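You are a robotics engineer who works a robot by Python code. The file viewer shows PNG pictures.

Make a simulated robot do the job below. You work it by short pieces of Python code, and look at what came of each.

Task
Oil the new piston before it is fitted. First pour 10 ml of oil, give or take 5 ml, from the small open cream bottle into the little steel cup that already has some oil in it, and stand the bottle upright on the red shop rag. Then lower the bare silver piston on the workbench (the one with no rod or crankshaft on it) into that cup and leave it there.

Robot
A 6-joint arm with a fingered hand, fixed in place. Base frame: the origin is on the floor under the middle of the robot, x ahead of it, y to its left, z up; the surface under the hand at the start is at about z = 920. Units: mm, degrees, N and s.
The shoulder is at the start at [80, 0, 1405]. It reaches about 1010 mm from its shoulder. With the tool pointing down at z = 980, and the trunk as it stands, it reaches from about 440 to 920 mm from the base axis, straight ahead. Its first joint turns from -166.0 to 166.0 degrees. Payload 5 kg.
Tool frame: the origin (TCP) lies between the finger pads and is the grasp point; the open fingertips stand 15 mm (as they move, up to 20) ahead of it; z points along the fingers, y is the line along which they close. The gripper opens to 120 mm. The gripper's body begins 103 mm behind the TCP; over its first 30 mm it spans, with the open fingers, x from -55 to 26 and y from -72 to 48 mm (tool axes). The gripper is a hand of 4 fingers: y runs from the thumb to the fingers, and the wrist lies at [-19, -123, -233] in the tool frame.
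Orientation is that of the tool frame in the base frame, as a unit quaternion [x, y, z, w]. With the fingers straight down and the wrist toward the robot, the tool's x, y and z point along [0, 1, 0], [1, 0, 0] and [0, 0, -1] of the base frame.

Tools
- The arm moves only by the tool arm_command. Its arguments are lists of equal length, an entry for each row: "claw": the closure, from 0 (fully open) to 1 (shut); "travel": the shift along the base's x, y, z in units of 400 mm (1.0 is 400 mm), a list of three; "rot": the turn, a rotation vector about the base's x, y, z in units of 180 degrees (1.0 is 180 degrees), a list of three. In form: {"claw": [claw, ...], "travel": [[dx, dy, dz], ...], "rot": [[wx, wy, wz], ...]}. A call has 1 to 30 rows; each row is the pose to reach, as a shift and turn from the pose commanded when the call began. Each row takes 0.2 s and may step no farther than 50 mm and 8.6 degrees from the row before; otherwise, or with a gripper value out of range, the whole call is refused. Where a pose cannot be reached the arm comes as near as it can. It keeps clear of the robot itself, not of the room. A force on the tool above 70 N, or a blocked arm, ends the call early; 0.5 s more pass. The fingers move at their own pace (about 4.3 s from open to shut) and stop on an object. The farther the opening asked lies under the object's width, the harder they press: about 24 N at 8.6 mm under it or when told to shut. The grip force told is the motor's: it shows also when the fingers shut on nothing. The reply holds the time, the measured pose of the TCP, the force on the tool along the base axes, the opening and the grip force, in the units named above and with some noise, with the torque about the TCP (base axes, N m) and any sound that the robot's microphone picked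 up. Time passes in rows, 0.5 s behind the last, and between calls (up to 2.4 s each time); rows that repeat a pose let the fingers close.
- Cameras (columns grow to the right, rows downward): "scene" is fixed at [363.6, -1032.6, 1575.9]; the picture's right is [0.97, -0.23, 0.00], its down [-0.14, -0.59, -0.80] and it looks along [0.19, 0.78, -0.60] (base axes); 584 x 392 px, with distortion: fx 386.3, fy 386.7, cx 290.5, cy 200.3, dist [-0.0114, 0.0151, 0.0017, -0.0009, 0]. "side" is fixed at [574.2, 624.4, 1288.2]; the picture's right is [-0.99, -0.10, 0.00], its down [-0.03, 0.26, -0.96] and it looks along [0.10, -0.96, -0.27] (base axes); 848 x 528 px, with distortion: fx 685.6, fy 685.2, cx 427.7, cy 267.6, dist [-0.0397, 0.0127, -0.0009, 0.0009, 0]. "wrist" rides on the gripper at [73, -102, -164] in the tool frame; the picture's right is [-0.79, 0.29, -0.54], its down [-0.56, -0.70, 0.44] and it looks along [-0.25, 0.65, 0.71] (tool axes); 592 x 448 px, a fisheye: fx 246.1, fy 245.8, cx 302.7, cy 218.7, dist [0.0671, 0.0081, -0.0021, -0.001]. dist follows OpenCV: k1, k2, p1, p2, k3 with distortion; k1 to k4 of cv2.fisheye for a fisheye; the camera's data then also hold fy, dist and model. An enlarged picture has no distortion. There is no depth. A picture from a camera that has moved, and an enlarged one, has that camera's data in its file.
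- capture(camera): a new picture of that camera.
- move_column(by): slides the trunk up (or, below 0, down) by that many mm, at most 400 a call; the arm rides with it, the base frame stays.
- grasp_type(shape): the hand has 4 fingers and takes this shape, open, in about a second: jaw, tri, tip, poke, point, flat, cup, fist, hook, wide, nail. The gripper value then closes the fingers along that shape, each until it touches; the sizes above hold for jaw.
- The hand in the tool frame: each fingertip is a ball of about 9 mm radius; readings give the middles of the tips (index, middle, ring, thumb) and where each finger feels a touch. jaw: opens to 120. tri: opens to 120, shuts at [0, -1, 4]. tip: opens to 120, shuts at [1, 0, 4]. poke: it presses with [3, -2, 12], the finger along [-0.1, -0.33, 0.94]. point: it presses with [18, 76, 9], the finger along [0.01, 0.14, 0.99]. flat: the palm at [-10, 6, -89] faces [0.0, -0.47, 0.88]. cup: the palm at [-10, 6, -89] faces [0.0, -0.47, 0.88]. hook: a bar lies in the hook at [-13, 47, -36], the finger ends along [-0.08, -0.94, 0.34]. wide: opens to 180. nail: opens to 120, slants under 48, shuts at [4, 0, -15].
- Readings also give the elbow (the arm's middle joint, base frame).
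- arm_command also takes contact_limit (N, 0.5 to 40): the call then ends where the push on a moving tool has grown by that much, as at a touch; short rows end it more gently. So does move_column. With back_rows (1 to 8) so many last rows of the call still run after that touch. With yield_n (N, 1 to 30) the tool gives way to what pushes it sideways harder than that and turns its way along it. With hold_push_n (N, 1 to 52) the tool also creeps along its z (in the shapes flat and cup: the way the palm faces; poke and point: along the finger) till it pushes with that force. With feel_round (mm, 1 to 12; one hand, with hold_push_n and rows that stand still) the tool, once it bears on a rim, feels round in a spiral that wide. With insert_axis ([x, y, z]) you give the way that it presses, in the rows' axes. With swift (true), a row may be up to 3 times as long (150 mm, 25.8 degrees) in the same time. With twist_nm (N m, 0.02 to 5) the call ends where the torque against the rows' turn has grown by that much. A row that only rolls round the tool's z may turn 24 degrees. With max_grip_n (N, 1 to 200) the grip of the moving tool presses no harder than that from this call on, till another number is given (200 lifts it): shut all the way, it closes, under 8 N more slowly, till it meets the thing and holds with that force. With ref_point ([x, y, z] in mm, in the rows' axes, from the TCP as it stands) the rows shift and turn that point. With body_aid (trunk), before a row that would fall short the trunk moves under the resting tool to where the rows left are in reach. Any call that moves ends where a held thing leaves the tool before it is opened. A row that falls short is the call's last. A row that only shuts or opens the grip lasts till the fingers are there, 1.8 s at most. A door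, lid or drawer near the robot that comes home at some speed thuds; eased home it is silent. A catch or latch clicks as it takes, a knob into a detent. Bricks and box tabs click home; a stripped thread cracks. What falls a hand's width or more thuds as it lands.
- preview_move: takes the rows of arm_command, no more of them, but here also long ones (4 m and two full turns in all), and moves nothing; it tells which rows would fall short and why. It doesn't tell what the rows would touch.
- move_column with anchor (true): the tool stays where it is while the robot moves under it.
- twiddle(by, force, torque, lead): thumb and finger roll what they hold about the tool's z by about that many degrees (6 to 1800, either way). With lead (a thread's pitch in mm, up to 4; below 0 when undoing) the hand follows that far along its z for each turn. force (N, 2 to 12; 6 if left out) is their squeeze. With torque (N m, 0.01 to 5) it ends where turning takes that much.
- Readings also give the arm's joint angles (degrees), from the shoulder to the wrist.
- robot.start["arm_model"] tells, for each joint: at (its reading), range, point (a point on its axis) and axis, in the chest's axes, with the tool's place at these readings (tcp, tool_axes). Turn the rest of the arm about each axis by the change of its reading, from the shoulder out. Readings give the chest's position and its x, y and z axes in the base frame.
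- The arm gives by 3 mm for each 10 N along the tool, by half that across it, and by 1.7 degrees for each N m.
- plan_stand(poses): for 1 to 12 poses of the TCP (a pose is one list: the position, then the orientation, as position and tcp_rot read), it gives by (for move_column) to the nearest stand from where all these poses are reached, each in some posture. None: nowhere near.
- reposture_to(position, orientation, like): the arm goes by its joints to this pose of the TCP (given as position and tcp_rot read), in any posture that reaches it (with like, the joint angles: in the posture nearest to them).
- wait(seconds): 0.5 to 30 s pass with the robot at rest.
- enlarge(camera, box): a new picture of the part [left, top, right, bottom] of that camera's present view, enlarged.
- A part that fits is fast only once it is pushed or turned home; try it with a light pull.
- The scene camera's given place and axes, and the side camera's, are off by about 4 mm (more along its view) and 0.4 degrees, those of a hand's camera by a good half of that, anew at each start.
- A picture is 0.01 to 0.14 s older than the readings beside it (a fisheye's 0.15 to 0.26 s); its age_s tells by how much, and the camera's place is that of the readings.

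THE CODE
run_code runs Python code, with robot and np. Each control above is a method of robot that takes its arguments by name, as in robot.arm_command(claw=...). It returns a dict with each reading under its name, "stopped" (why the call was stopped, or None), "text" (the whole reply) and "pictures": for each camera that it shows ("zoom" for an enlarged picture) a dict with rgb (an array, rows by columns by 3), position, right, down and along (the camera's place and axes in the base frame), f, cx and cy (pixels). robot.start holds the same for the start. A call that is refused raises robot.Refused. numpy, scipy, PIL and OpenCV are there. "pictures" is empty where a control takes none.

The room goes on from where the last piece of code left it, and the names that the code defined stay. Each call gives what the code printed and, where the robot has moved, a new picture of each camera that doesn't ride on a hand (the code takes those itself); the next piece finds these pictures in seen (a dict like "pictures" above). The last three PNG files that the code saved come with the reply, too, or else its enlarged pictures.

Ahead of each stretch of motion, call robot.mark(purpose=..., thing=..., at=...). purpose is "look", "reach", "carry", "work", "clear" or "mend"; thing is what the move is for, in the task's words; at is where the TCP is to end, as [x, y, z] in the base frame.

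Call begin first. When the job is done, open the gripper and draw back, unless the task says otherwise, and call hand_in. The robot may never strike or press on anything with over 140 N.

Request:
begin()

```text
The code runs in /workdir/runs/start0.
time: 0.0
position: [698.0, -157.8, 1205.1]
tcp_rot: [0.707, 0.707, 0.0, 0.001]
contact_force: [0.4, -0.3, 0.2]
ft_torque: [0.0, 0.0, -0.03]
opening: 119.3
grasp_force: 0.0
shape: jaw
fingertips: [[7.8, 68.3, 3.8], [-14.3, 68.5, 4.7], [-35.8, 68.7, -0.2], [-0.3, -68.8, 1.5]]
joint angles: [19.6, 47.5, 0.0, 103.6, 12.8, -115.2, -10.3]
elbow: [387.8, -108.8, 1159.7]
trunk travel left (down, up): [-685.0, 155.0]
chest position: [0.2, -0.0, 1406.1]
chest axes: [[1.0, -0.0002, -0.0001], [0.0002, 1.0, 0.0001], [0.0001, -0.0001, 1.0]]
at 0 s; pictures: scene, side
```

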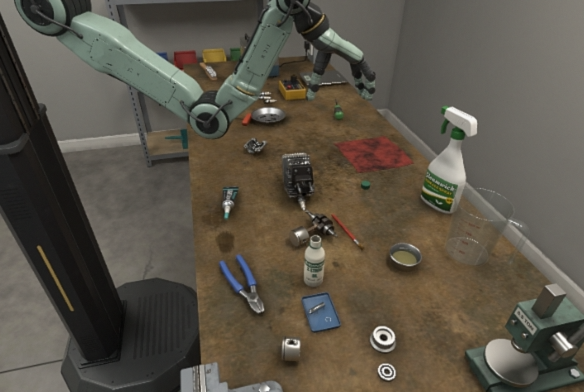

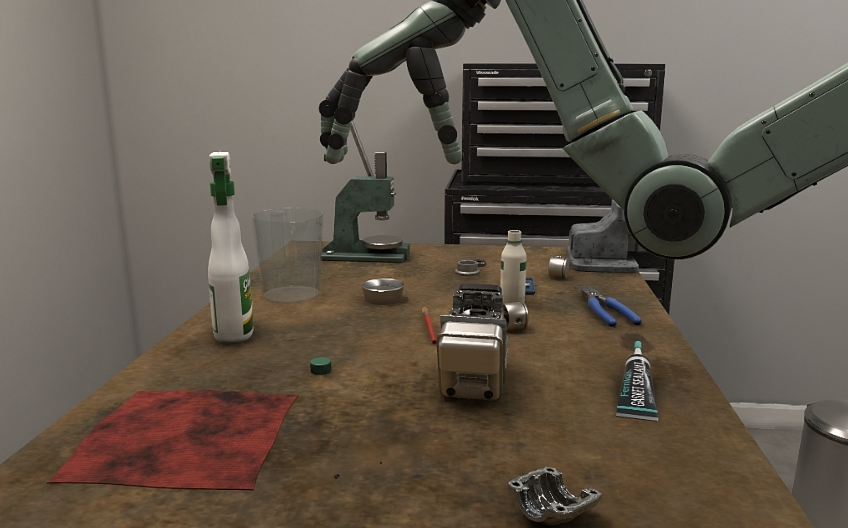

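```python
import pprint
s=robot.start
for k,v in s.items():
    if k not in('pictures','text'): print(k, v)
for k,p in s['pictures'].items():
    print(k,{a:b for a,b in p.items() if a!='rgb'})
from PIL import Image
r1=robot.enlarge(camera='scene',box=[270,220,440,370])
r2=robot.enlarge(camera='side',box=[470,215,600,335])
r3=robot.capture(camera='wrist')
for n,r in (('a',r1),('b',r2),('c',r3)):
    for k,p in r['pictures'].items():
        print(k,p['rgb'].shape,{a:b for a,b in p.items() if a!='rgb'})
        Image.fromarray(p['rgb']).save(n+'.png')
```

```text
stopped None
time 0.0
position [698.0, -157.8, 1205.1]
tcp_rot [0.707, 0.707, 0.0, 0.001]
contact_force [0.4, -0.3, 0.2]
ft_torque [0.0, 0.0, -0.03]
opening 119.3
grasp_force 0.0
shape jaw
fingertips [[7.8, 68.3, 3.8], [-14.3, 68.5, 4.7], [-35.8, 68.7, -0.2], [-0.3, -68.8, 1.5]]
joint angles [19.6, 47.5, 0.0, 103.6, 12.8, -115.2, -10.3]
elbow [387.8, -108.8, 1159.7]
trunk travel left (down, up) [-685.0, 155.0]
chest position [0.2, -0.0, 1406.1]
chest axes [[1.0, -0.0002, -0.0001], [0.0002, 1.0, 0.0001], [0.0001, -0.0001, 1.0]]
arm_model {'at': [19.55, 47.53, 0.0, 103.57, 12.83, -115.16, -10.29], 'range': [[-164.0, 164.0], [-66.0, 124.0], [0.0, 0.0], [2.0, 147.0], [-164.0, 164.0], [-115.0, 115.0], [-172.0, 172.0]], 'point': [[79.8, 0.1, 105.1], [79.8, 0.1, 0.1], [164.8, -30.1, -82.4], [387.5, -109.2, -246.2], [469.0, -138.1, -169.7], [574.2, -175.5, 32.7], [616.3, -175.5, -23.2]], 'axis': [[0.0001, -0.0001, -1.0], [-0.3347, -0.9423, 0.0], [0.0, 0.0, 0.0], [-0.3347, -0.9423, 0.0], [0.4553, -0.1617, 0.8756], [-0.1431, -0.9839, -0.1073], [0.6019, -0.0004, -0.7986]], 'slides': [False, False, False, False, False, False, False], 'tcp': [697.1, -156.1, -200.3], 'tool_axes': [[0.0004, 1.0, -0.0002], [1.0, -0.0004, 0.0001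], [0.0001, -0.0002, -1.0]]}
scene {'position': array([  363.6, -1032.6,  1575.9]), 'right': array([ 0.9724, -0.2333,  0.    ]), 'down': array([-0.1406, -0.586 , -0.798 ]), 'along': array([ 0.1862,  0.776 , -0.6026]), 'f': 386.3, 'cx': 290.5, 'cy': 200.3, 'fy': 386.7, 'dist': array([-0.0114,  0.0151,  0.0017, -0.0009,  0.    ]), 'model': 'radial', 'age_s': 0.02}
wrist {'position': array([ 595. ,  -83.7, 1369.4]), 'right': array([ 0.288 , -0.7894,  0.5421]), 'down': array([-0.7009, -0.5594, -0.4423]), 'along': array([ 0.6525, -0.2526, -0.7145]), 'f': 246.1, 'cx': 302.7, 'cy': 218.7, 'fy': 245.8, 'dist': array([ 0.0671,  0.0081, -0.0021, -0.001 ]), 'model': 'fisheye', 'age_s': 0.178}
side {'position': array([ 574.2,  624.4, 1288.2]), 'right': array([-0.9947, -0.1026,  0.    ]), 'down': array([-0.0273,  0.2642, -0.9641]), 'along': array([ 0.0989, -0.959 , -0.2656]), 'f': 685.6, 'cx': 427.7, 'cy': 267.6, 'fy': 685.2, 'dist': array([-0.0397,  0.0127, -0.0009,  0.0009,  0.    ]), 'model': 'radial', 'age_s': 0.047}
zoom (391, 584, 3) {'position': array([  363.6, -1032.6,  1575.9]), 'right': array([ 0.9724, -0.2333,  0.    ]), 'down': array([-0.1406, -0.586 , -0.798 ]), 'along': array([ 0.1862,  0.776 , -0.6026]), 'f': 1008.8, 'cx': 123.0, 'cy': -51.4, 'age_s': 0.02}
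zoom (527, 848, 3) {'position': array([ 574.2,  624.4, 1288.2]), 'right': array([-0.9947, -0.1026,  0.    ]), 'down': array([-0.0273,  0.2642, -0.9641]), 'along': array([ 0.0989, -0.959 , -0.2656]), 'f': 3001.2, 'cx': -46.7, 'cy': 230.7, 'age_s': 0.047}
wrist (448, 592, 3) {'position': array([ 595. ,  -83.7, 1369.4]), 'right': array([ 0.288 , -0.7894,  0.5421]), 'down': array([-0.7009, -0.5594, -0.4423]), 'along': array([ 0.6525, -0.2526, -0.7145]), 'f': 246.1, 'cx': 302.7, 'cy': 218.7, 'fy': 245.8, 'dist': array([ 0.0671,  0.0081, -0.0021, -0.001 ]), 'model': 'fisheye', 'age_s': 0.178}
at 0 s; pictures: a.png, b.png, c.png
```

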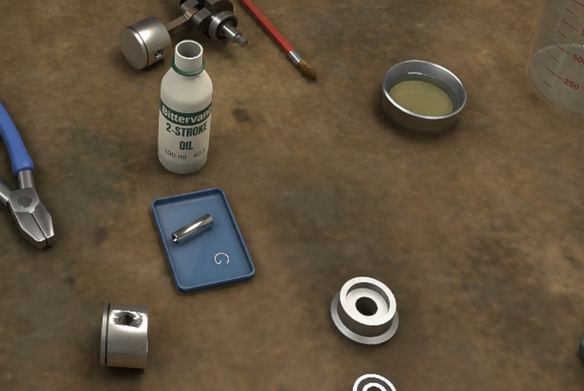

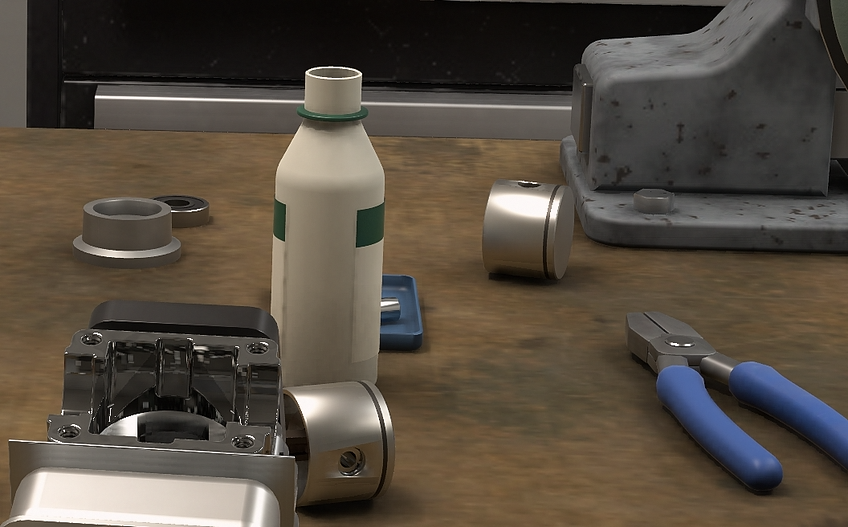

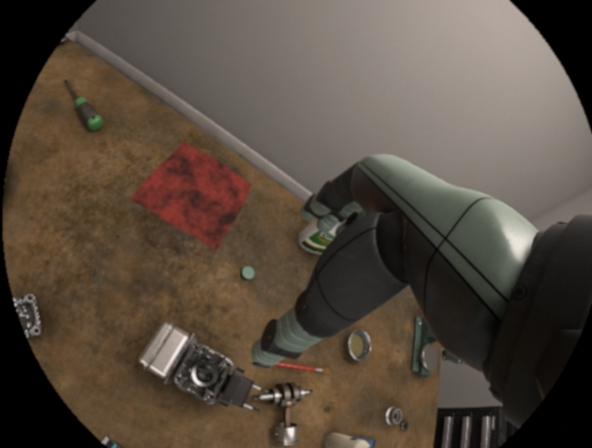

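```python
import cv2
Z={}
def zoom(name,cam,box):
    r=robot.enlarge(camera=cam,box=box); p=r['pictures']['zoom']; Z[name]=p
    Image.fromarray(p['rgb']).save(name+'.png'); print(name,p['rgb'].shape,p['f'],p['cx'],p['cy']); return p
zoom('cup_sc','scene',[375,237,435,277])
zoom('cup_si','side',[350,270,418,312])
zoom('bot_sc','scene',[270,230,360,290])
```

```text
cup_sc (391, 584, 3) 3749.0 -821.1 -353.8
cup_si (527, 848, 3) 8545.2 968.9 -28.8
bot_sc (391, 584, 3) 2505.0 133.0 -190.9
at 0 s; pictures: cup_sc.png, cup_si.png, bot_sc.png
```

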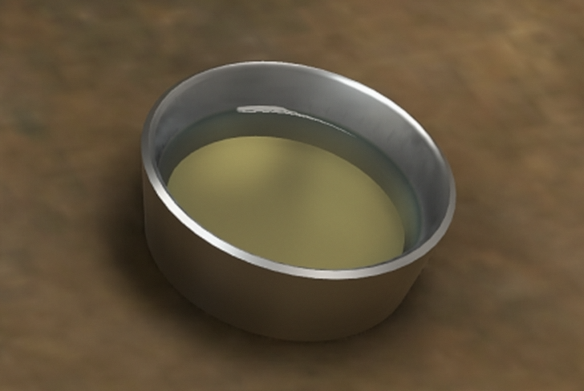

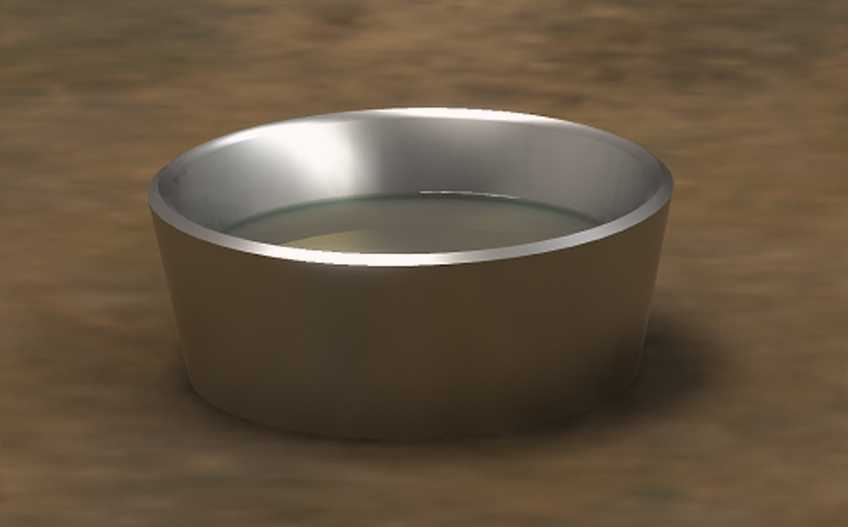

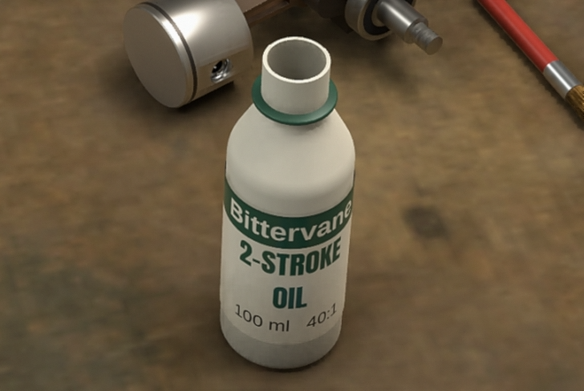

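```python
zoom('pis_sc','scene',[261,330,321,370])
zoom('pis_si','side',[525,246,593,288])
zoom('bot_si','side',[445,222,585,310])
```

```text
pis_sc (391, 584, 3) 3759.3 286.7 -1258.7
pis_si (527, 848, 3) 8524.2 -1210.2 270.0
bot_si (527, 848, 3) 4094.6 -98.4 272.8
at 0 s; pictures: pis_sc.png, pis_si.png, bot_si.png
```

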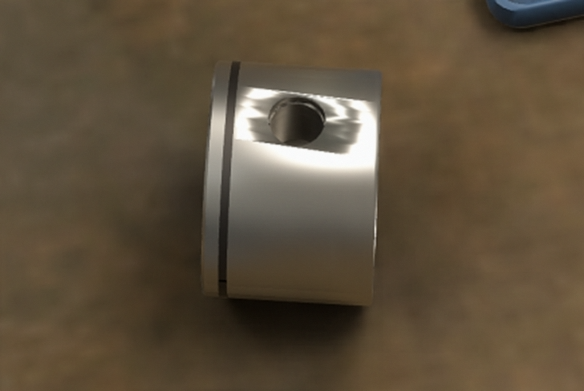

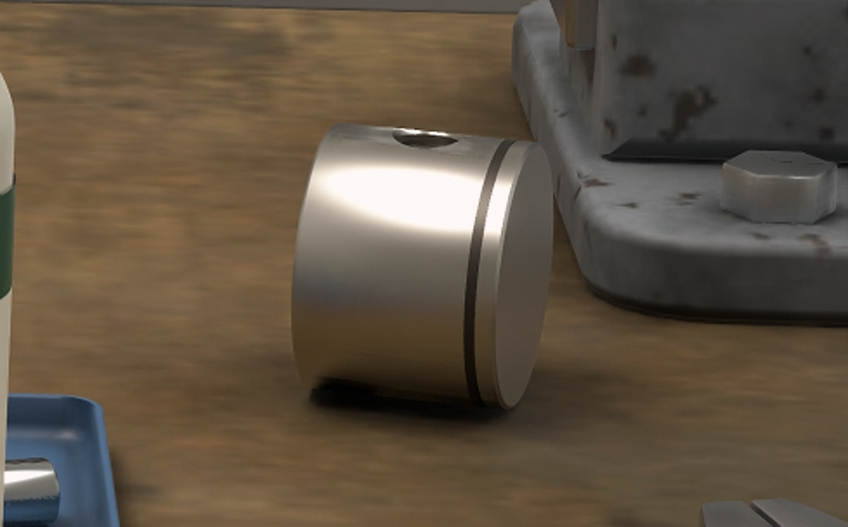

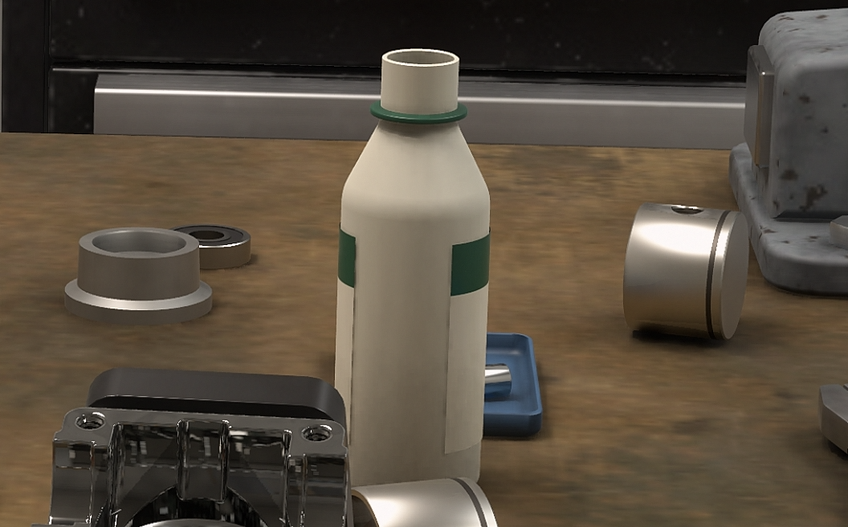

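```python
from scipy.spatial.transform import Rotation as Rot
from scipy.optimize import least_squares
np.set_printoptions(precision=2,suppress=True,linewidth=160)
def ray(p,u,v):
    if 'dist' in p and p.get('dist') is not None:
        K=np.array([[p['f'],0,p['cx']],[0,p['fy'],p['cy']],[0,0,1.]])
        pts=np.array([[[u,v]]],float)
        if p['model']=='fisheye': x,y=cv2.fisheye.undistortPoints(pts,K,np.array(p['dist'],float))[0,0]
        else: x,y=cv2.undistortPoints(pts,K,np.array(p['dist'],float))[0,0]
    else: x=(u-p['cx'])/p['f']; y=(v-p['cy'])/p['f']
    d=x*p['right']+y*p['down']+p['along']; return np.array(p['position'],float),d/np.linalg.norm(d)
def proj(p,X):
    X=np.atleast_2d(X)-p['position']; c=np.stack([X@p['right'],X@p['down'],X@p['along']],1)
    if 'dist' in p and p.get('dist') is not None:
        K=np.array([[p['f'],0,p['cx']],[0,p['fy'],p['cy']],[0,0,1.]])
        if p['model']=='fisheye': return cv2.fisheye.projectPoints(c[None],np.zeros(3),np.zeros(3),K,np.array(p['dist'],float))[0][0]
        return cv2.projectPoints(c,np.zeros(3),np.zeros(3),K,np.array(p['dist'],float))[0][:,0]
    return np.stack([p['cx']+p['f']*c[:,0]/c[:,2],p['cy']+p['f']*c[:,1]/c[:,2]],1)
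def tri(*rs):
    A=np.zeros((3,3));b=np.zeros(3)
    for o,d in rs:
        M=np.eye(3)-np.outer(d,d);A+=M;b+=M@o
    X=np.linalg.solve(A,b); return X,[round(float(np.linalg.norm(np.cross(X-o,d))),2) for o,d in rs]
def onz(r,z): o,d=r; return o+d*(z-o[2])/d[2]
print('mouth',tri(ray(Z['bot_sc'],296,59),ray(Z['bot_si'],421,57)))
print('cup rim',tri(ray(Z['cup_sc'],298,170),ray(Z['cup_si'],411,186)))
print('piston hole',tri(ray(Z['pis_sc'],297,120),ray(Z['pis_si'],426,138)))
S=robot.start['pictures']
for a,b,c in (((335,144),(255,490),(134,198)),((388,137),(49,483),(184,143)),((413,166),(137,391),(252,185)),((355,171),(297,395),(217,249))):
    print('rag',tri(ray(S['scene'],*a),ray(S['side'],*b)),tri(ray(S['scene'],*a),ray(S['side'],*b),ray(S['wrist'],*c)))
print('cap',tri(ray(S['scene'],365.5,183),ray(S['side'],320.5,362),ray(S['wrist'],248,272)))
zoom('rag_sc','scene',[320,120,440,200]); zoom('rag_si','side',[30,330,350,528]); zoom('w0','wrist',[230,290,450,448])
```

```text
mouth (array([ 545.71, -487.36, 1046.18]), [0.67, 0.67])
cup rim (array([ 765.23, -483.8 ,  948.45]), [0.2, 0.2])
piston hole (array([ 456.51, -649.15,  963.48]), [1.01, 1.01])
rag (array([791.5 ,  89.51, 921.59]), [0.99, 0.99]) (array([793.02,  88.51, 921.92]), [1.1, 2.48, 3.12])
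rag (array([994.62,  97.07, 919.17]), [2.13, 2.13]) (array([991.8 , 100.96, 918.38]), [5.81, 1.88, 6.2])
rag (array([1000.1 ,  -93.52,  918.65]), [6.25, 6.25]) (array([1000.23,  -91.2 ,  918.69]), [6.66, 6.21, 2.06])
rag (array([799.49, -93.01, 926.62]), [4.48, 4.48]) (array([800.91, -98.03, 927.49]), [6.97, 3.75, 4.78])
cap (array([ 795.35, -175.76,  935.15]), [0.7, 1.1, 0.86])
rag_sc (391, 584, 3) 1870.6 -142.8 391.6
rag_si (527, 848, 3) 1774.5 1049.4 -161.4
w0 (592, 592, 3) 456.4 181.6 -92.1
at 0 s; pictures: rag_sc.png, rag_si.png, w0.png
```

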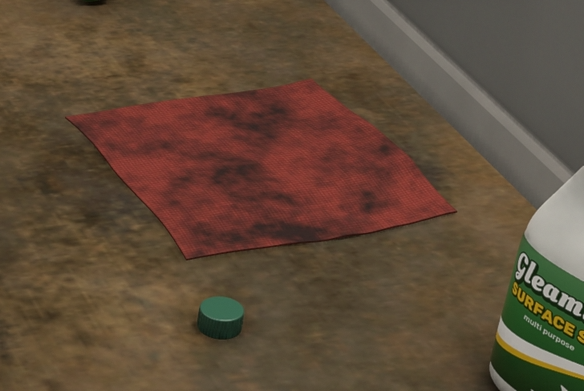

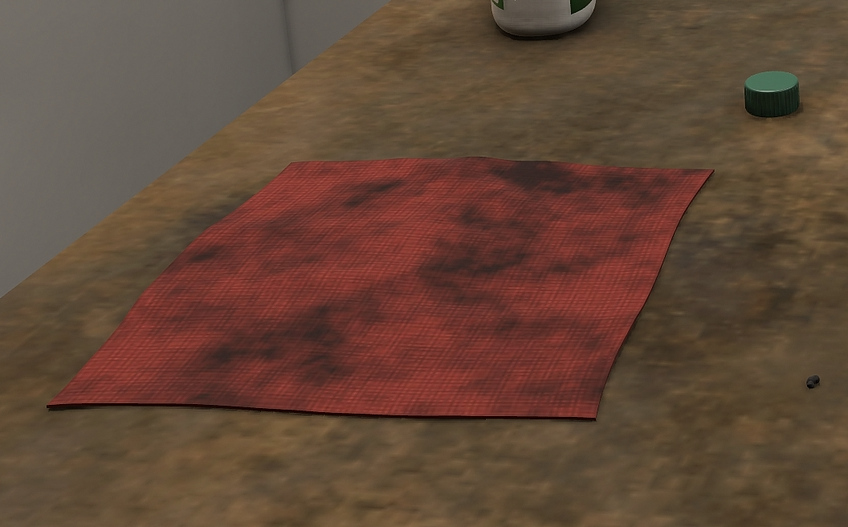

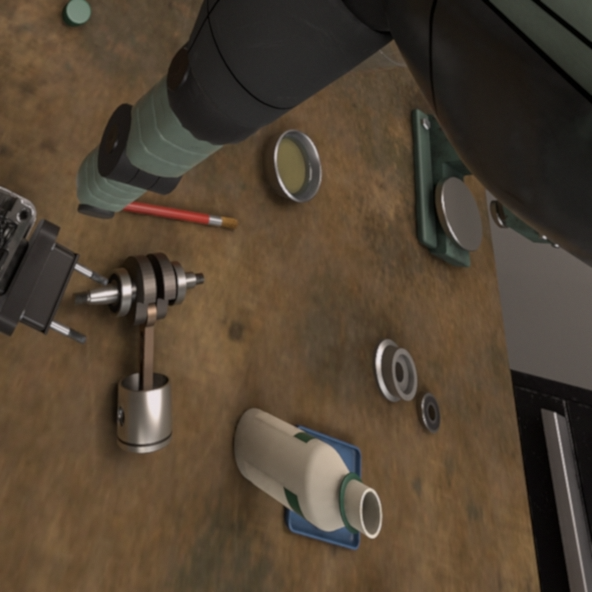

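```python
print('mouth',tri(ray(Z['bot_sc'],296,59),ray(Z['bot_si'],421,57),ray(Z['w0'],371,513)))
print('cup rim',tri(ray(Z['cup_sc'],298,170),ray(Z['cup_si'],411,186),ray(Z['w0'],298,166)))
def circ(c,r,n=200,ax=None):
    t=np.linspace(0,2*np.pi,n)
    if ax is None: u,v=np.array([1.,0,0]),np.array([0,1.,0])
    else:
        ax=np.array(ax,float);ax/=np.linalg.norm(ax);u=np.cross(ax,[0.123,0.3,1.]);u/=np.linalg.norm(u);v=np.cross(ax,u)
    return np.array(c)+r*(np.outer(np.cos(t),u)+np.outer(np.sin(t),v))
def fitcirc(p,pts,z):
    P=np.array([onz(ray(p,*q),z)[:2] for q in pts])
    r=least_squares(lambda x:np.linalg.norm(P-x[:2],axis=1)-x[2],[*P.mean(0),30]); return r.x,r.fun
print(fitcirc(Z['cup_sc'],[(141,150),(262,61),(456,192),(335,279),(190,235),(390,103),(175,88),(425,254)],948.45))
print(fitcirc(Z['cup_si'],[(148,197),(430,107),(674,183),(390,266),(230,249),(580,243),(240,132),(590,127)],948.45))
def overlay(p,curves,name,scale=1,cols=None):
    im=cv2.resize(p['rgb'],None,fx=scale,fy=scale,interpolation=cv2.INTER_CUBIC).copy()
    cs=[(255,0,0),(0,255,0),(0,128,255),(255,255,0),(255,0,255),(0,255,255)]
    for i,c in enumerate(curves):
        q=(proj(p,c)+0.5)*scale-0.5
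        for a in q:
            if np.all(np.abs(a)<5000): cv2.circle(im,(int(round(a[0])),int(round(a[1]))),1,cs[i%6],-1)
    Image.fromarray(im).save(name)
cc=np.array([765.3,-483.8])
cv=[circ([*cc,948.45],36,80),circ([*cc,923],32,80),circ([*cc,935],32,80),circ([*cc,925],30,80)]
overlay(Z['cup_sc'],cv,'a.png');overlay(Z['cup_si'],cv,'b.png')
bc=np.array([545.7,-487.4])
cv=[circ([*bc,1046.2],10.7,40),circ([*bc,923],20,40),circ([*bc,1008],20.7,40)]
overlay(Z['bot_sc'],cv,'c.png')
for n,a,b in (('spray top',(452,108),(219,153)),('spray base',(437,203),(233,335)),('jug base',(467,250),(291,294)),('jug top',(487,208),(288,212)),('press ram top',(555,290),(380,153)),('engine',(298,160),(470,335)),('old piston',(297,238),(518,316)),('bush',(384,336),(467,262))):
    print(n,tri(ray(S['scene'],*a),ray(S['side'],*b)))
```

```text
mouth (array([ 546.51, -484.85, 1044.84]), [0.88, 2.18, 1.75])
cup rim (array([ 765.2 , -481.2 ,  946.85]), [1.47, 2.39, 2.81])
(array([ 764.8 , -483.28,   35.79]), array([-0.16,  0.64,  0.46, -0.59,  0.68, -0.5 , -0.52, -0.01]))
(array([ 765.61, -484.71,   36.69]), array([-0.72,  1.28, -0.56,  0.63,  0.46, -0.28, -0.62, -0.2 ]))
spray top (array([ 949.18, -269.38, 1192.74]), [0.16, 0.16])
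spray base (array([ 961.43, -296.21,  920.61]), [0.17, 0.17])
jug base (array([ 928.9 , -485.42,  926.18]), [0.1, 0.1])
jug top (array([ 928.12, -498.25, 1066.74]), [3.16, 3.16])
press ram top (array([ 815.77, -768.34, 1142.48]), [0.03, 0.03])
engine (array([ 603.46, -116.96, 1004.26]), [1.87, 1.87])
old piston (array([ 539.2 , -366.16,  941.67]), [0.44, 0.44])
bush (array([ 630.24, -665.02,  944.52]), [0.11, 0.11])
at 0 s; pictures: a.png, b.png, c.png
```

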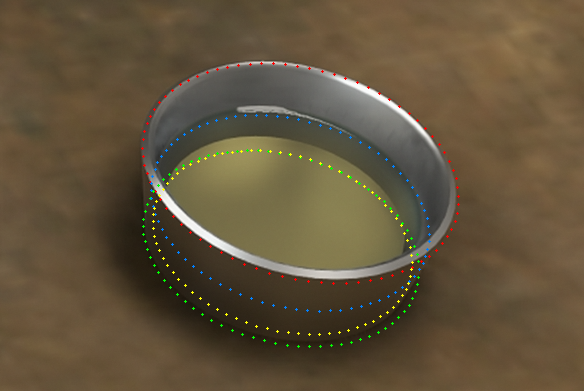

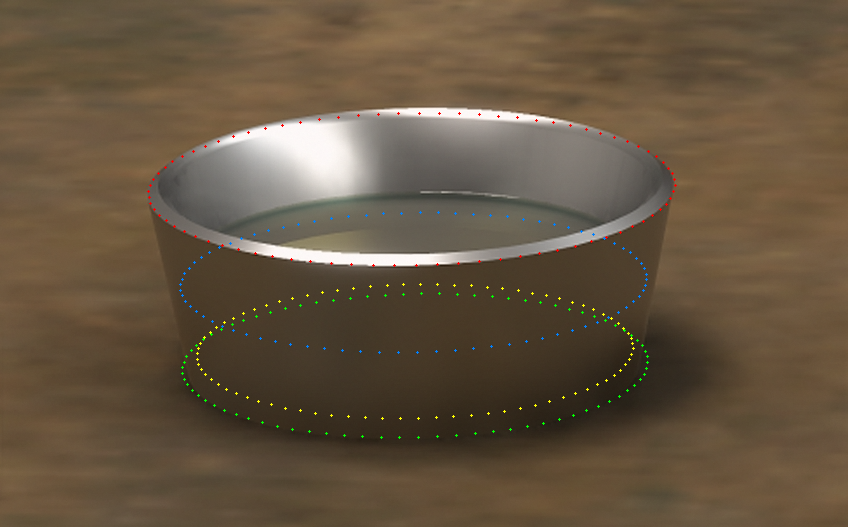

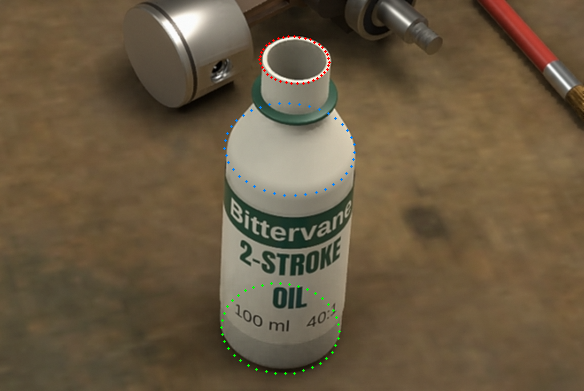

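```python
AM=robot.start['arm_model']
P0=np.array(AM['point']);A0=np.array(AM['axis']);Q0=np.array(AM['at']);RG=np.array(AM['range'])
T0=np.array(AM['tcp']);R0=np.array(AM['tool_axes']).T
IDX=[0,1,3,4,5,6]
def fk(q6,cz=1406.1):
    q=Q0.copy();q[IDX]=q6
    R=np.eye(3);t=np.zeros(3);pts=[]
    for i in range(7):
        pts.append(R@P0[i]+t)
        if i==2: continue
        Ri=Rot.from_rotvec(A0[i]/np.linalg.norm(A0[i])*np.radians(q[i]-Q0[i])).as_matrix()
        t=t+R@(P0[i]-Ri@P0[i]);R=R@Ri
    c=np.array([0.2,0,cz])
    return R@T0+t+c,R@R0,np.array(pts)+c
def ik(p,R,q0=None,cz=1406.1):
    lo=RG[IDX,0]-0.3;hi=RG[IDX,1]+0.3
    q0=np.clip(Q0[IDX] if q0 is None else q0,lo+1e-3,hi-1e-3)
    def f(q):
        a,b,_=fk(q,cz);return np.r_[a-p,300*Rot.from_matrix(b@R.T).as_rotvec()]
    r=least_squares(f,q0,bounds=(lo,hi),xtol=1e-5,ftol=1e-6,max_nfev=60);return r.x,np.linalg.norm(r.fun)
def Rz(a): return Rot.from_euler('z',a,degrees=True).as_matrix()
def Ry(a): return Rot.from_euler('y',a,degrees=True).as_matrix()
def Rx(a): return Rot.from_euler('x',a,degrees=True).as_matrix()
RH=np.array([[0,0,1.],[0,-1,0],[1,0,0]]).T  # x up, y -Y, z +X
def Rside(psi,th): return Rz(psi)@Ry(th)@RH
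def Rtilt(al,t): return Rz(al)@Ry(t)@Rz(-al)
def allik(p,R,cz=1406.1):
    out=[]
    for q4,q5,q6 in ((0,-60,0),(90,-60,-90),(-90,-60,90),(0,60,90),(0,60,-90),(0,-60,90),(0,-60,-90)):
        q,e=ik(p,R,np.array([30,50,70,q4,q5,q6.]),cz)
        if e<2 and not any(np.abs(q-o).max()<2 for o in out): out.append(q)
    return out
for th in (15,25):
  for psi in (-40,-20,0,20):
    for q in allik(np.array([546,-486,988.]),Rside(psi,th)):
        pts=fk(q)[2];print('grasp',th,psi,q.round(0),'elbow',pts[3].round(0),'wrist',pts[5].round(0))
th=20
for al in (20,40,55,70):
  for phi in (0,15,30):
    for t in (50,90):
        Rt=Rtilt(al,t);R=Rt@Rside(al-phi,th)
        lip=np.array([765,-483,965.]);p=lip-Rt@(Rz(al)@np.array([10.5,0,57]))
        q,e=ik(p,R,np.array([30,50,70,0,-60,0.]));pts=fk(q)[2]
        print('pour',al,phi,t,q.round(0),round(e),'elb',pts[3].round(0),'wr',pts[5].round(0),'cam',(p+R@[73,-102,-164]).round(0))
```

```text
Traceback (most recent call last):
  File "code6", line 31
    q,e=ik(p,R,np.array([30,50,70,q4,q5,q6.]),cz)
                                           ^
SyntaxError: invalid syntax
at 0 s; pictures: none, as the robot has not moved
```

```python
AM=robot.start['arm_model']
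P0=np.array(AM['point']);A0=np.array(AM['axis']);Q0=np.array(AM['at']);RG=np.array(AM['range'])
T0=np.array(AM['tcp']);R0=np.array(AM['tool_axes']).T
IDX=[0,1,3,4,5,6]
def fk(q6,cz=1406.1):
    q=Q0.copy();q[IDX]=q6
    R=np.eye(3);t=np.zeros(3);pts=[]
    for i in range(7):
        pts.append(R@P0[i]+t)
        if i==2: continue
        Ri=cv2.Rodrigues(A0[i]/np.linalg.norm(A0[i])*np.radians(q[i]-Q0[i]))[0]
        t=t+R@(P0[i]-Ri@P0[i]);R=R@Ri
    c=np.array([0.2,0,cz])
    return R@T0+t+c,R@R0,np.array(pts)+c
def ik(p,R,q0=None,cz=1406.1):
    lo=RG[IDX,0]-0.3;hi=RG[IDX,1]+0.3
    q0=np.clip(Q0[IDX] if q0 is None else q0,lo+1e-3,hi-1e-3)
    def f(q):
        a,b,_=fk(q,cz);return np.r_[a-p,300*Rot.from_matrix(b@R.T).as_rotvec()]
    r=least_squares(f,q0,bounds=(lo,hi),xtol=1e-5,ftol=1e-6,max_nfev=60);return r.x,np.linalg.norm(r.fun)
def Rz(a): return Rot.from_euler('z',a,degrees=True).as_matrix()
def Ry(a): return Rot.from_euler('y',a,degrees=True).as_matrix()
def Rx(a): return Rot.from_euler('x',a,degrees=True).as_matrix()
RH=np.array([[0,0,1.],[0,-1,0],[1,0,0]]).T  # x up, y -Y, z +X
def Rside(psi,th): return Rz(psi)@Ry(th)@RH
def Rtilt(al,t): return Rz(al)@Ry(t)@Rz(-al)
def allik(p,R,cz=1406.1):
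    out=[]
    for q4,q5,q6 in ((0,-60,0),(90,-60,-90),(-90,-60,90),(0,60,90),(0,60,-90),(0,-60,90),(0,-60,-90)):
        q,e=ik(p,R,np.array([30.,50,70,q4,q5,q6]),cz)
        if e<2 and not any(np.abs(q-o).max()<2 for o in out): out.append(q)
    return out
for th in (15,25):
  for psi in (-40,-20,0,20):
    for q in allik(np.array([546,-486,988.]),Rside(psi,th)):
        pts=fk(q)[2];print('grasp',th,psi,q.round(0),'elbow',pts[3].round(0),'wrist',pts[5].round(0))
th=20
for al in (20,40,55,70):
  for phi in (0,15,30):
    for t in (50,90):
        Rt=Rtilt(al,t);R=Rt@Rside(al-phi,th)
        lip=np.array([765,-483,965.]);p=lip-Rt@(Rz(al)@np.array([10.5,0,57]))
        q,e=ik(p,R,np.array([30,50,70,0,-60,0.]));pts=fk(q)[2]
        print('pour',al,phi,t,q.round(0),round(e),'elb',pts[3].round(0),'wr',pts[5].round(0),'cam',(p+R@[73,-102,-164]).round(0))
```

```text
grasp 15 -40 [ 34.   9.  91. -65. -49. 147.] elbow [ 164.  -55. 1010.] wrist [ 449. -244. 1030.]
grasp 15 -40 [ 34.   9.  91. 115.  49. -33.] elbow [ 164.  -55. 1010.] wrist [ 449. -244. 1029.]
grasp 15 -20 [ 45.   5.  96. -30. -26. 111.] elbow [ 131.  -51. 1004.] wrist [ 372. -292. 1030.]
grasp 15 -20 [ 45.   5.  96. 150.  26. -69.] elbow [ 131.  -51. 1004.] wrist [ 372. -292. 1029.]
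grasp 15 0 [ 57.   8.  93.  41. -29.  40.] elbow [ 130.  -77. 1008.] wrist [ 316. -363. 1030.]
grasp 15 20 [ 65.  17.  80.  68. -51.  10.] elbow [ 144. -139. 1027.] wrist [ 288. -449. 1029.]
grasp 15 20 [  65.   17.   80. -112.   51. -170.] elbow [ 144. -139. 1027.] wrist [ 288. -449. 1030.]
grasp 25 -40 [ 34.  11.  95. -53. -58. 130.] elbow [ 176.  -64. 1014.] wrist [ 457. -251. 1069.]
grasp 25 -40 [ 34.  11.  95. 127.  58. -50.] elbow [ 176.  -64. 1014.] wrist [ 457. -251. 1069.]
grasp 25 -20 [ 44.   7. 100. -23. -40.  98.] elbow [ 142.  -60. 1006.] wrist [ 382. -296. 1069.]
grasp 25 -20 [ 44.   7. 100. 157.  40. -82.] elbow [ 142.  -60. 1006.] wrist [ 382. -295. 1069.]
grasp 25 0 [ 56.   9.  97.  24. -39.  50.] elbow [ 137.  -84. 1010.] wrist [ 327. -363. 1069.]
grasp 25 20 [ 64.  17.  86.  54. -55.  18.] elbow [ 149. -140. 1028.] wrist [ 298. -446. 1069.]
pour 20 0 50 [ 40.  44.  53.  -5. -56.  38.] 0 elb [ 320. -200. 1142.] wr [ 584. -418. 1149.] cam [ 694. -400. 1115.]
pour 20 0 90 [ 30.  69.  12. -41. -65.  46.] 16 elb [ 422. -195. 1296.] wr [ 709. -358. 1203.] cam [ 794. -364. 1105.]
pour 20 15 50 [ 35.  38.  60. -24. -51.  57.] 0 elb [ 309. -162. 1109.] wr [ 589. -359. 1118.] cam [ 703. -365. 1092.]
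pour 20 15 90 [ 27.  58.  27. -54. -65.  54.] 0 elb [ 408. -165. 1226.] wr [ 709. -315. 1162.] cam [ 783. -336. 1074.]
pour 20 30 50 [ 30.  35.  58. -49. -48.  82.] 0 elb [ 311. -135. 1097.] wr [ 606. -308. 1078.] cam [ 718. -337. 1063.]
pour 20 30 90 [ 24.  50.  35. -69. -63.  66.] 0 elb [ 388. -138. 1175.] wr [ 694. -276. 1109.] cam [ 776. -316. 1036.]
pour 40 0 50 [ 45.  54.  34.  16. -50.   6.] 0 elb [ 331. -247. 1198.] wr [ 572. -484. 1149.] cam [ 670. -429. 1115.]
pour 40 0 90 [ 32.  66.  18. -32. -56.  23.] 0 elb [ 407. -207. 1275.] wr [ 689. -386. 1201.] cam [ 751. -361. 1105.]
pour 40 15 50 [ 42.  41.  54.   4. -43.  22.] 0 elb [ 302. -198. 1126.] wr [ 557. -426. 1118.] cam [ 666. -394. 1092.]
pour 40 15 90 [ 31.  48.  49. -39. -55.  25.] 0 elb [ 361. -169. 1162.] wr [ 655. -345. 1162.] cam [ 732. -338. 1074.]
pour 40 30 50 [ 38.  34.  60. -19. -32.  46.] 0 elb [ 286. -162. 1092.] wr [ 556. -373. 1078.] cam [ 671. -362. 1063.]
pour 40 30 90 [ 30.  39.  56. -54. -45.  40.] 0 elb [ 330. -143. 1116.] wr [ 627. -312. 1109.] cam [ 719. -322. 1036.]
pour 55 0 50 [ 47.  65.  12.  32. -44. -21.] 20 elb [ 344. -280. 1268.] wr [ 565. -514. 1152.] cam [ 660. -456. 1115.]
pour 55 0 90 [ 35.  61.  28. -20. -52.   1.] 0 elb [ 389. -215. 1246.] wr [ 667. -409. 1201.] cam [ 720. -369. 1105.]
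pour 55 15 50 [ 46.  50.  38.  27. -41.  -9.] 0 elb [ 314. -240. 1172.] wr [ 549. -482. 1118.] cam [ 647. -422. 1092.]
pour 55 15 90 [ 35.  46.  52. -22. -47.   3.] 0 elb [ 342. -182. 1150.] wr [ 622. -378. 1162.] cam [ 696. -352. 1074.]
pour 55 30 50 [ 43.  39.  52.  18. -28.   5.] 0 elb [ 287. -196. 1113.] wr [ 534. -431. 1078.] cam [ 643. -390. 1063.]
pour 55 30 90 [ 35.  37.  60. -31. -32.  15.] 0 elb [ 307. -158. 1105.] wr [ 588. -354. 1109.] cam [ 679. -340. 1036.]
pour 70 0 50 [ 48.  65.  12.  39. -50. -37.] 55 elb [ 341. -285. 1272.] wr [ 559. -523. 1160.] cam [ 656. -484. 1115.]
pour 70 0 90 [ 37.  64.  23.  -6. -46. -21.] 0 elb [ 383. -232. 1260.] wr [ 651. -437. 1201.] cam [ 692. -385. 1105.]
pour 70 15 50 [ 48.  62.  12.  50. -39. -42.] 20 elb [ 333. -282. 1252.] wr [ 545. -518. 1123.] cam [ 635. -455. 1092.]
pour 70 15 90 [ 39.  47.  50.  -1. -42. -23.] 0 elb [ 334. -204. 1158.] wr [ 600. -418. 1162.] cam [ 664. -374. 1074.]
pour 70 30 50 [ 48.  50.  30.  55. -32. -39.] 0 elb [ 307. -250. 1176.] wr [ 528. -492. 1078.] cam [ 623. -425. 1063.]
pour 70 30 90 [ 40.  39.  57.   7. -26. -25.] 0 elb [ 299. -184. 1114.] wr [ 560. -404. 1109.] cam [ 644. -367. 1036.]
at 0 s; pictures: none, as the robot has not moved
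```

```python
TH=22;PSI=-5
robot.mark(purpose='reach',thing='small open cream bottle',at=[541,-485,988])
r=robot.grasp_type(shape='tri');print(r['text'])
last=r
CP=np.array([698.0,-157.8,1205.1]);CR=Rot.from_quat([0.7071,0.7071,0,0]).as_matrix()
def rows_of(poses):
    tr=[((p-CP)/400).tolist() for p,R in poses]
    ro=[(Rot.from_matrix(R@CR.T).as_rotvec()/np.pi).tolist() for p,R in poses]
    return tr,ro
def sm(s): return s*s*(3-2*s)
def bez(P,s):
    P=[np.array(p,float) for p in P]
    while len(P)>1: P=[a*(1-s)+b*s for a,b in zip(P[:-1],P[1:])]
    return P[0]
def slerp(Ra,Rb,s): return Rot.from_rotvec(Rot.from_matrix(Rb@Ra.T).as_rotvec()*s).as_matrix()@Ra
def check(poses,q=None,cz=None,every=1,p0=None,R0_=None):
    q=np.array(last['joint angles'])[IDX] if q is None else q
    cz=last['chest position'][2] if cz is None else cz
    pp,pR=(CP,CR) if p0 is None else (p0,R0_)
    for i,(p,R) in enumerate(poses):
        q,e=ik(p,R,q,cz);pts=fk(q,cz)[2]
        if i%every==0 or i==len(poses)-1 or e>2: print(i,p.round(0),'step %.0f %.1f'%(np.linalg.norm(p-pp),np.degrees(Rot.from_matrix(R@pR.T).magnitude())),q.round(0),'e%.0f'%e,'elb',pts[3].round(0),'wr',pts[5].round(0))
        pp,pR=p,R
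    return q
def preview(poses,claw=0):
    tr,ro=rows_of(poses);print(robot.preview_move(claw=[claw]*len(tr),travel=tr,rot=ro)['text'])
RGp=Rside(PSI,TH);B=np.array([546.3,-485.5,988]);fw=Rz(PSI)@[1,0,0]
PG=B-5*fw
PRE=PG-75*fw+[0,0,35]
n=20
poses=[(bez([CP,[560,-250,1190],PRE-50*fw+[0,30,60],PRE],sm(i/n)),slerp(CR,RGp,sm(i/n))) for i in range(1,n+1)]
check(poses+[(PG,RGp)]);preview(poses+[(PG,RGp)])
```

```text
time: 0.9
position: [698.0, -157.7, 1205.2]
tcp_rot: [0.707, 0.707, 0.0, 0.001]
contact_force: [0.4, -0.8, -0.6]
ft_torque: [-0.01, -0.03, -0.01]
opening: 118.6
grasp_force: 0.0
shape: tri
fingertips: [[11.3, 68.4, 4.6], [-10.8, 68.9, 5.7], [-32.8, -8.0, -62.9], [-0.3, -70.1, 2.0]]
joint angles: [19.6, 47.5, 0.0, 103.6, 12.8, -115.2, -10.3]
elbow: [387.8, -108.8, 1159.7]
trunk travel left (down, up): [-685.0, 155.0]
chest position: [0.1, -0.0, 1406.1]
chest axes: [[1.0, 0.0001, -0.0001], [-0.0001, 1.0, 0.0001], [0.0001, -0.0001, 1.0]]
0 [ 695. -160. 1205.] step 4 0.8 [  20.   47.  104.   13. -115.  -10.] e0 elb [ 385. -112. 1157.] wr [ 570. -180. 1437.]
1 [ 686. -166. 1204.] step 11 2.3 [  21.   46.  106.   14. -115.   -8.] e0 elb [ 377. -116. 1150.] wr [ 556. -186. 1433.]
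2 [ 673. -176. 1201.] step 17 3.7 [  23.   44.  110.   16. -115.   -6.] e0 elb [ 364. -122. 1138.] wr [ 535. -196. 1426.]
3 [ 655. -190. 1198.] step 23 4.8 [  26.   41.  114.   18. -114.   -2.] e0 elb [ 345. -130. 1124.] wr [ 506. -210. 1415.]
4 [ 634. -207. 1192.] step 28 5.8 [  30.   37.  118.   20. -112.    1.] e0 elb [ 321. -139. 1106.] wr [ 473. -226. 1400.]
5 [ 610. -229. 1184.] step 33 6.7 [  34.   33.  122.   23. -110.    5.] e0 elb [ 292. -145. 1088.] wr [ 436. -244. 1382.]
6 [ 585. -254. 1174.] step 37 7.4 [  40.   29.  126.   26. -106.    8.] e0 elb [ 258. -148. 1069.] wr [ 397. -263. 1359.]
7 [ 559. -282. 1161.] step 40 7.9 [  45.   24.  128.   29. -101.   11.] e0 elb [ 223. -144. 1051.] wr [ 359. -282. 1333.]
8 [ 534. -311. 1147.] step 41 8.2 [ 51.  20. 128.  31. -95.  14.] e0 elb [ 190. -135. 1036.] wr [ 323. -300. 1305.]
9 [ 512. -340. 1131.] step 40 8.4 [ 56.  16. 128.  34. -89.  16.] e0 elb [ 161. -122. 1024.] wr [ 291. -316. 1274.]
10 [ 493. -368. 1114.] step 38 8.4 [ 61.  12. 126.  36. -82.  18.] e0 elb [ 140. -107. 1016.] wr [ 265. -329. 1244.]
11 [ 477. -394. 1098.] step 35 8.2 [ 64.   9. 124.  37. -76.  20.] e0 elb [ 125.  -92. 1010.] wr [ 246. -339. 1214.]
12 [ 466. -417. 1082.] step 30 7.9 [ 66.   7. 121.  38. -70.  23.] e0 elb [ 115.  -79. 1007.] wr [ 234. -346. 1186.]
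13 [ 459. -437. 1067.] step 25 7.4 [ 67.   5. 119.  37. -64.  27.] e0 elb [ 109.  -69. 1004.] wr [ 229. -349. 1161.]
14 [ 457. -452. 1054.] step 20 6.7 [ 67.   4. 116.  36. -58.  31.] e0 elb [ 106.  -61. 1003.] wr [ 229. -349. 1140.]
15 [ 457. -463. 1043.] step 16 5.8 [ 66.   3. 114.  34. -53.  36.] e0 elb [ 104.  -54. 1002.] wr [ 233. -347. 1122.]
16 [ 460. -471. 1034.] step 12 4.8 [ 65.   2. 113.  32. -49.  42.] e0 elb [ 103.  -50. 1001.] wr [ 240. -344. 1109.]
17 [ 463. -475. 1028.] step 8 3.7 [ 64.   2. 112.  29. -46.  46.] e0 elb [ 103.  -46. 1000.] wr [ 247. -340. 1100.]
18 [ 466. -478. 1024.] step 5 2.3 [ 63.   2. 111.  27. -44.  50.] e0 elb [ 103.  -45. 1000.] wr [ 253. -338. 1094.]
19 [ 467. -479. 1023.] step 2 0.8 [ 63.   2. 111.  26. -43.  51.] e0 elb [ 103.  -44. 1000.] wr [ 255. -337. 1092.]
20 [ 541. -485.  988.] step 83 0.0 [ 54.   7.  98.  17. -34.  59.] e0 elb [ 131.  -70. 1006.] wr [ 330. -343. 1057.]
every row is in reach
fingertips at the last pose, as now bent (base frame): [[542.0, -552.0, 997.0], [535.0, -552.0, 976.0], [471.0, -469.0, 981.0], [548.0, -414.0, 987.0]]
at 1 s; pictures: scene, side
```

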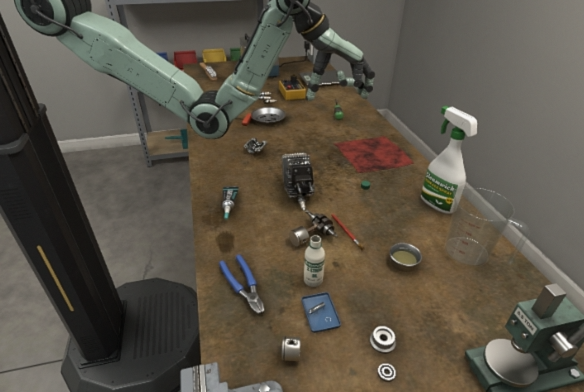

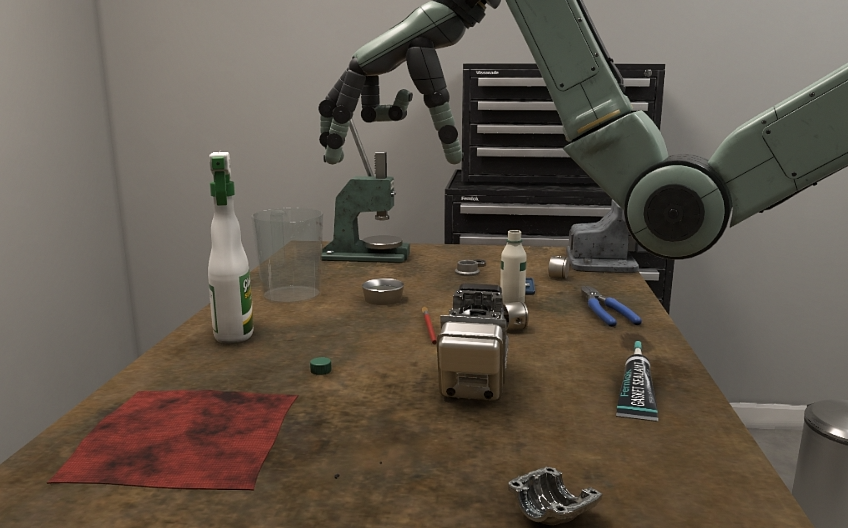

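```python
def go(poses,claw,show=True,**kw):
    global CP,CR,last
    tr,ro=rows_of(poses)
    cl=[float(claw)]*len(tr) if np.isscalar(claw) else [float(c) for c in claw]
    r=robot.arm_command(claw=cl,travel=tr,rot=ro,**kw);last=r
    if r['stopped'] is None: CP,CR=np.array(poses[-1][0],float),poses[-1][1]
    else: CP,CR=np.array(r['position']),Rot.from_quat(r['tcp_rot']).as_matrix()
    if show: print(r['text'])
    print('err',np.array(r['position'])-poses[-1][0],np.degrees(Rot.from_matrix(Rot.from_quat(r['tcp_rot']).as_matrix()@poses[-1][1].T).as_rotvec()),r['stopped'])
    return r
def cap(name,cam='wrist'):
    p=robot.capture(camera=cam)['pictures'][cam];Z[name]=p;Image.fromarray(p['rgb']).save(name+'.png');return p
def zavg(cam,box,n=3):
    ps=[robot.enlarge(camera=cam,box=box)['pictures']['zoom'] for _ in range(n)]
    p=dict(ps[0]);p['rgb']=np.mean([q['rgb'] for q in ps],0).round().astype(np.uint8);return p
CUPSI=[350,270,418,312];CUPSC=[375,237,435,277]
Z['cup0']=zavg('side',CUPSI);Z['cup0sc']=zavg('scene',CUPSC)
PRE=PG-60*fw+[0,0,28]
n=20
poses=[(bez([CP,[560,-250,1190],PRE-65*fw+[0,25,55],PRE],sm(i/n)),slerp(CR,RGp,sm(i/n))) for i in range(1,n+1)]
robot.mark(purpose='reach',thing='small open cream bottle',at=PG.round(0).tolist())
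go(poses,np.linspace(0.02,0.33,n))
cap('w1')
zoom('h_sc','scene',[200,180,380,300]);zoom('h_si','side',[470,190,690,330])
```

```text
time: 5.3
position: [482.1, -478.5, 1015.7]
tcp_rot: [0.829, -0.037, 0.558, 0.021]
contact_force: [-0.3, -0.5, -0.2]
ft_torque: [-0.01, 0.01, 0.02]
opening: 81.0
grasp_force: 0.0
shape: tri
fingertips: [[11.3, 49.1, 5.2], [-11.2, 47.9, 5.4], [-32.5, -8.1, -65.0], [0.2, -50.1, 4.4]]
joint angles: [60.6, 2.5, 0.0, 108.5, 24.1, -42.0, 53.0]
elbow: [108.7, -47.8, 998.4]
joints allow a turn about the tool's z of: [140.0, -20.0]
trunk travel left (down, up): [-685.0, 155.0]
chest position: [0.2, -0.1, 1406.1]
chest axes: [[1.0, 0.0, -0.0001], [0.0, 1.0, 0.0002], [0.0001, -0.0002, 1.0]]
err [ 0.55  1.33 -0.3 ] [0.38 0.09 0.14] None
h_sc (391, 584, 3) 1252.0 293.3 67.3
h_si (527, 848, 3) 2565.8 -148.4 291.5
at 5 s; pictures: scene, side, w1.png, h_sc.png, h_si.png
```

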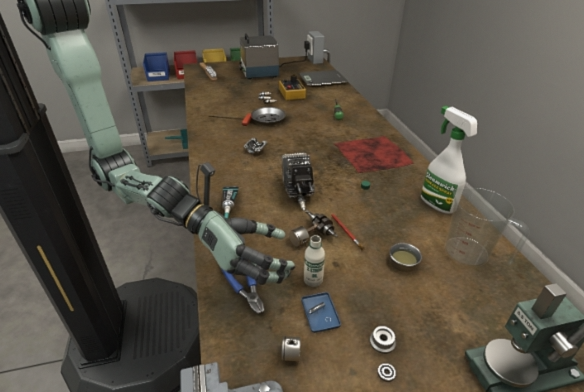

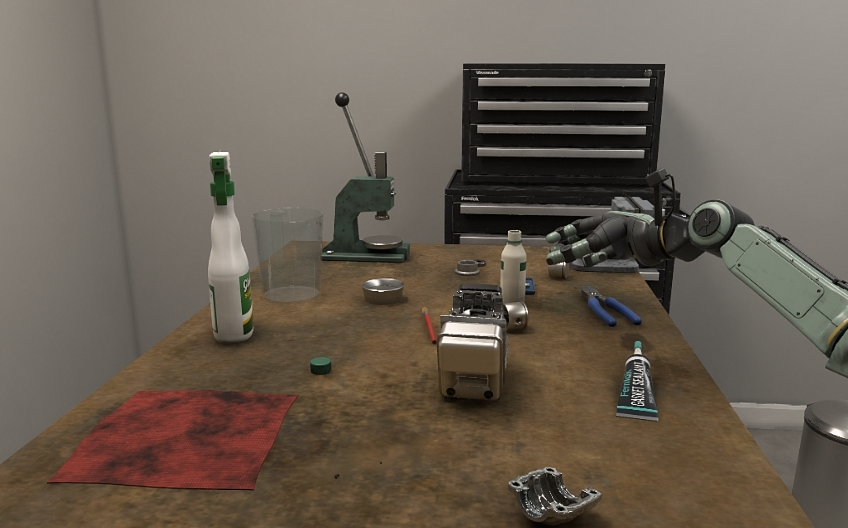

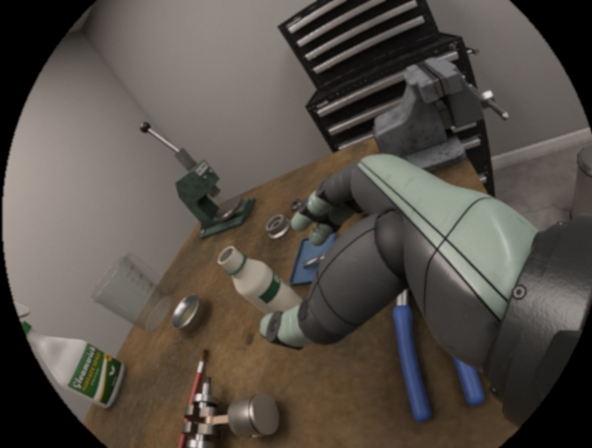

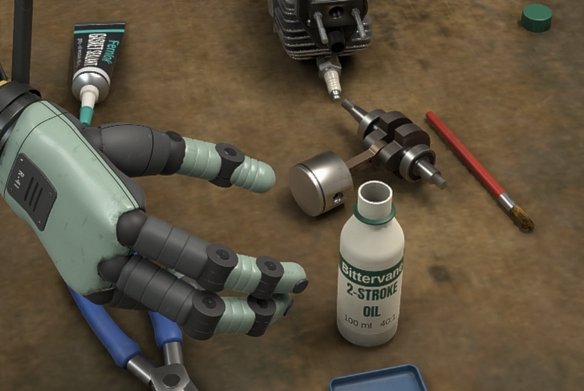

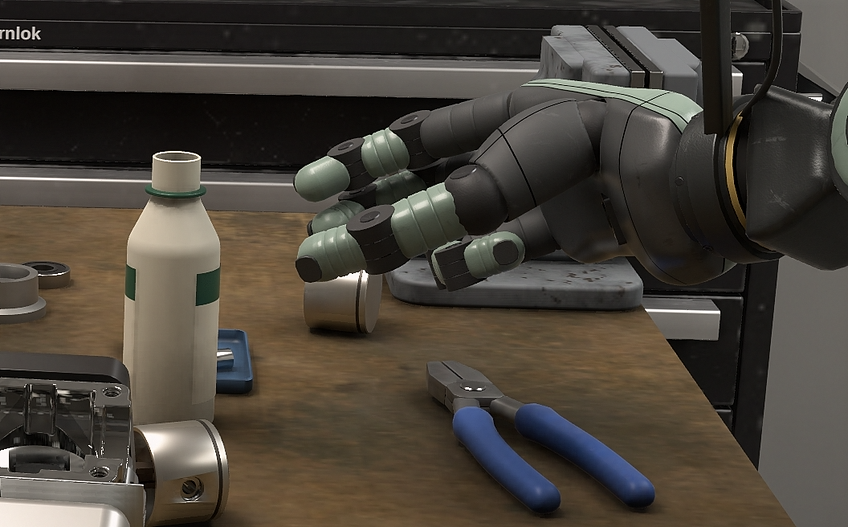

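```python
def tips(r):
    R=Rot.from_quat(r['tcp_rot']).as_matrix();return np.array(r['position'])+np.array(r['fingertips'])@R.T
r_pre=last
tp=tips(last);print(tp)
zoom('t_sc','scene',[255,222,345,282]);zoom('t_si','side',[495,215,605,285]);zoom('t_w','wrist',[160,180,360,380])
for n,o in (('t_sc','a'),('t_si','b'),('t_w','c')):
    p=Z[n];overlay(p,[circ(t,9,30,t-p['position']) for t in tp]+[np.r_[circ([546.3,-485.5,1045.5],10.6,30),circ([765.2,-482,947.5],36,50)]],o+'.png')
```

```text
[[ 486.97 -528.25 1023.89]
 [ 478.83 -526.21 1002.98]
 [ 410.6  -464.25 1010.13]
 [ 490.48 -428.92 1014.55]]
t_sc (391, 584, 3) 2505.0 230.2 -139.3
t_si (527, 848, 3) 5143.9 -495.0 395.5
t_w (592, 592, 3) 591.3 432.6 103.0
at 5 s; pictures: a.png, b.png, c.png
```

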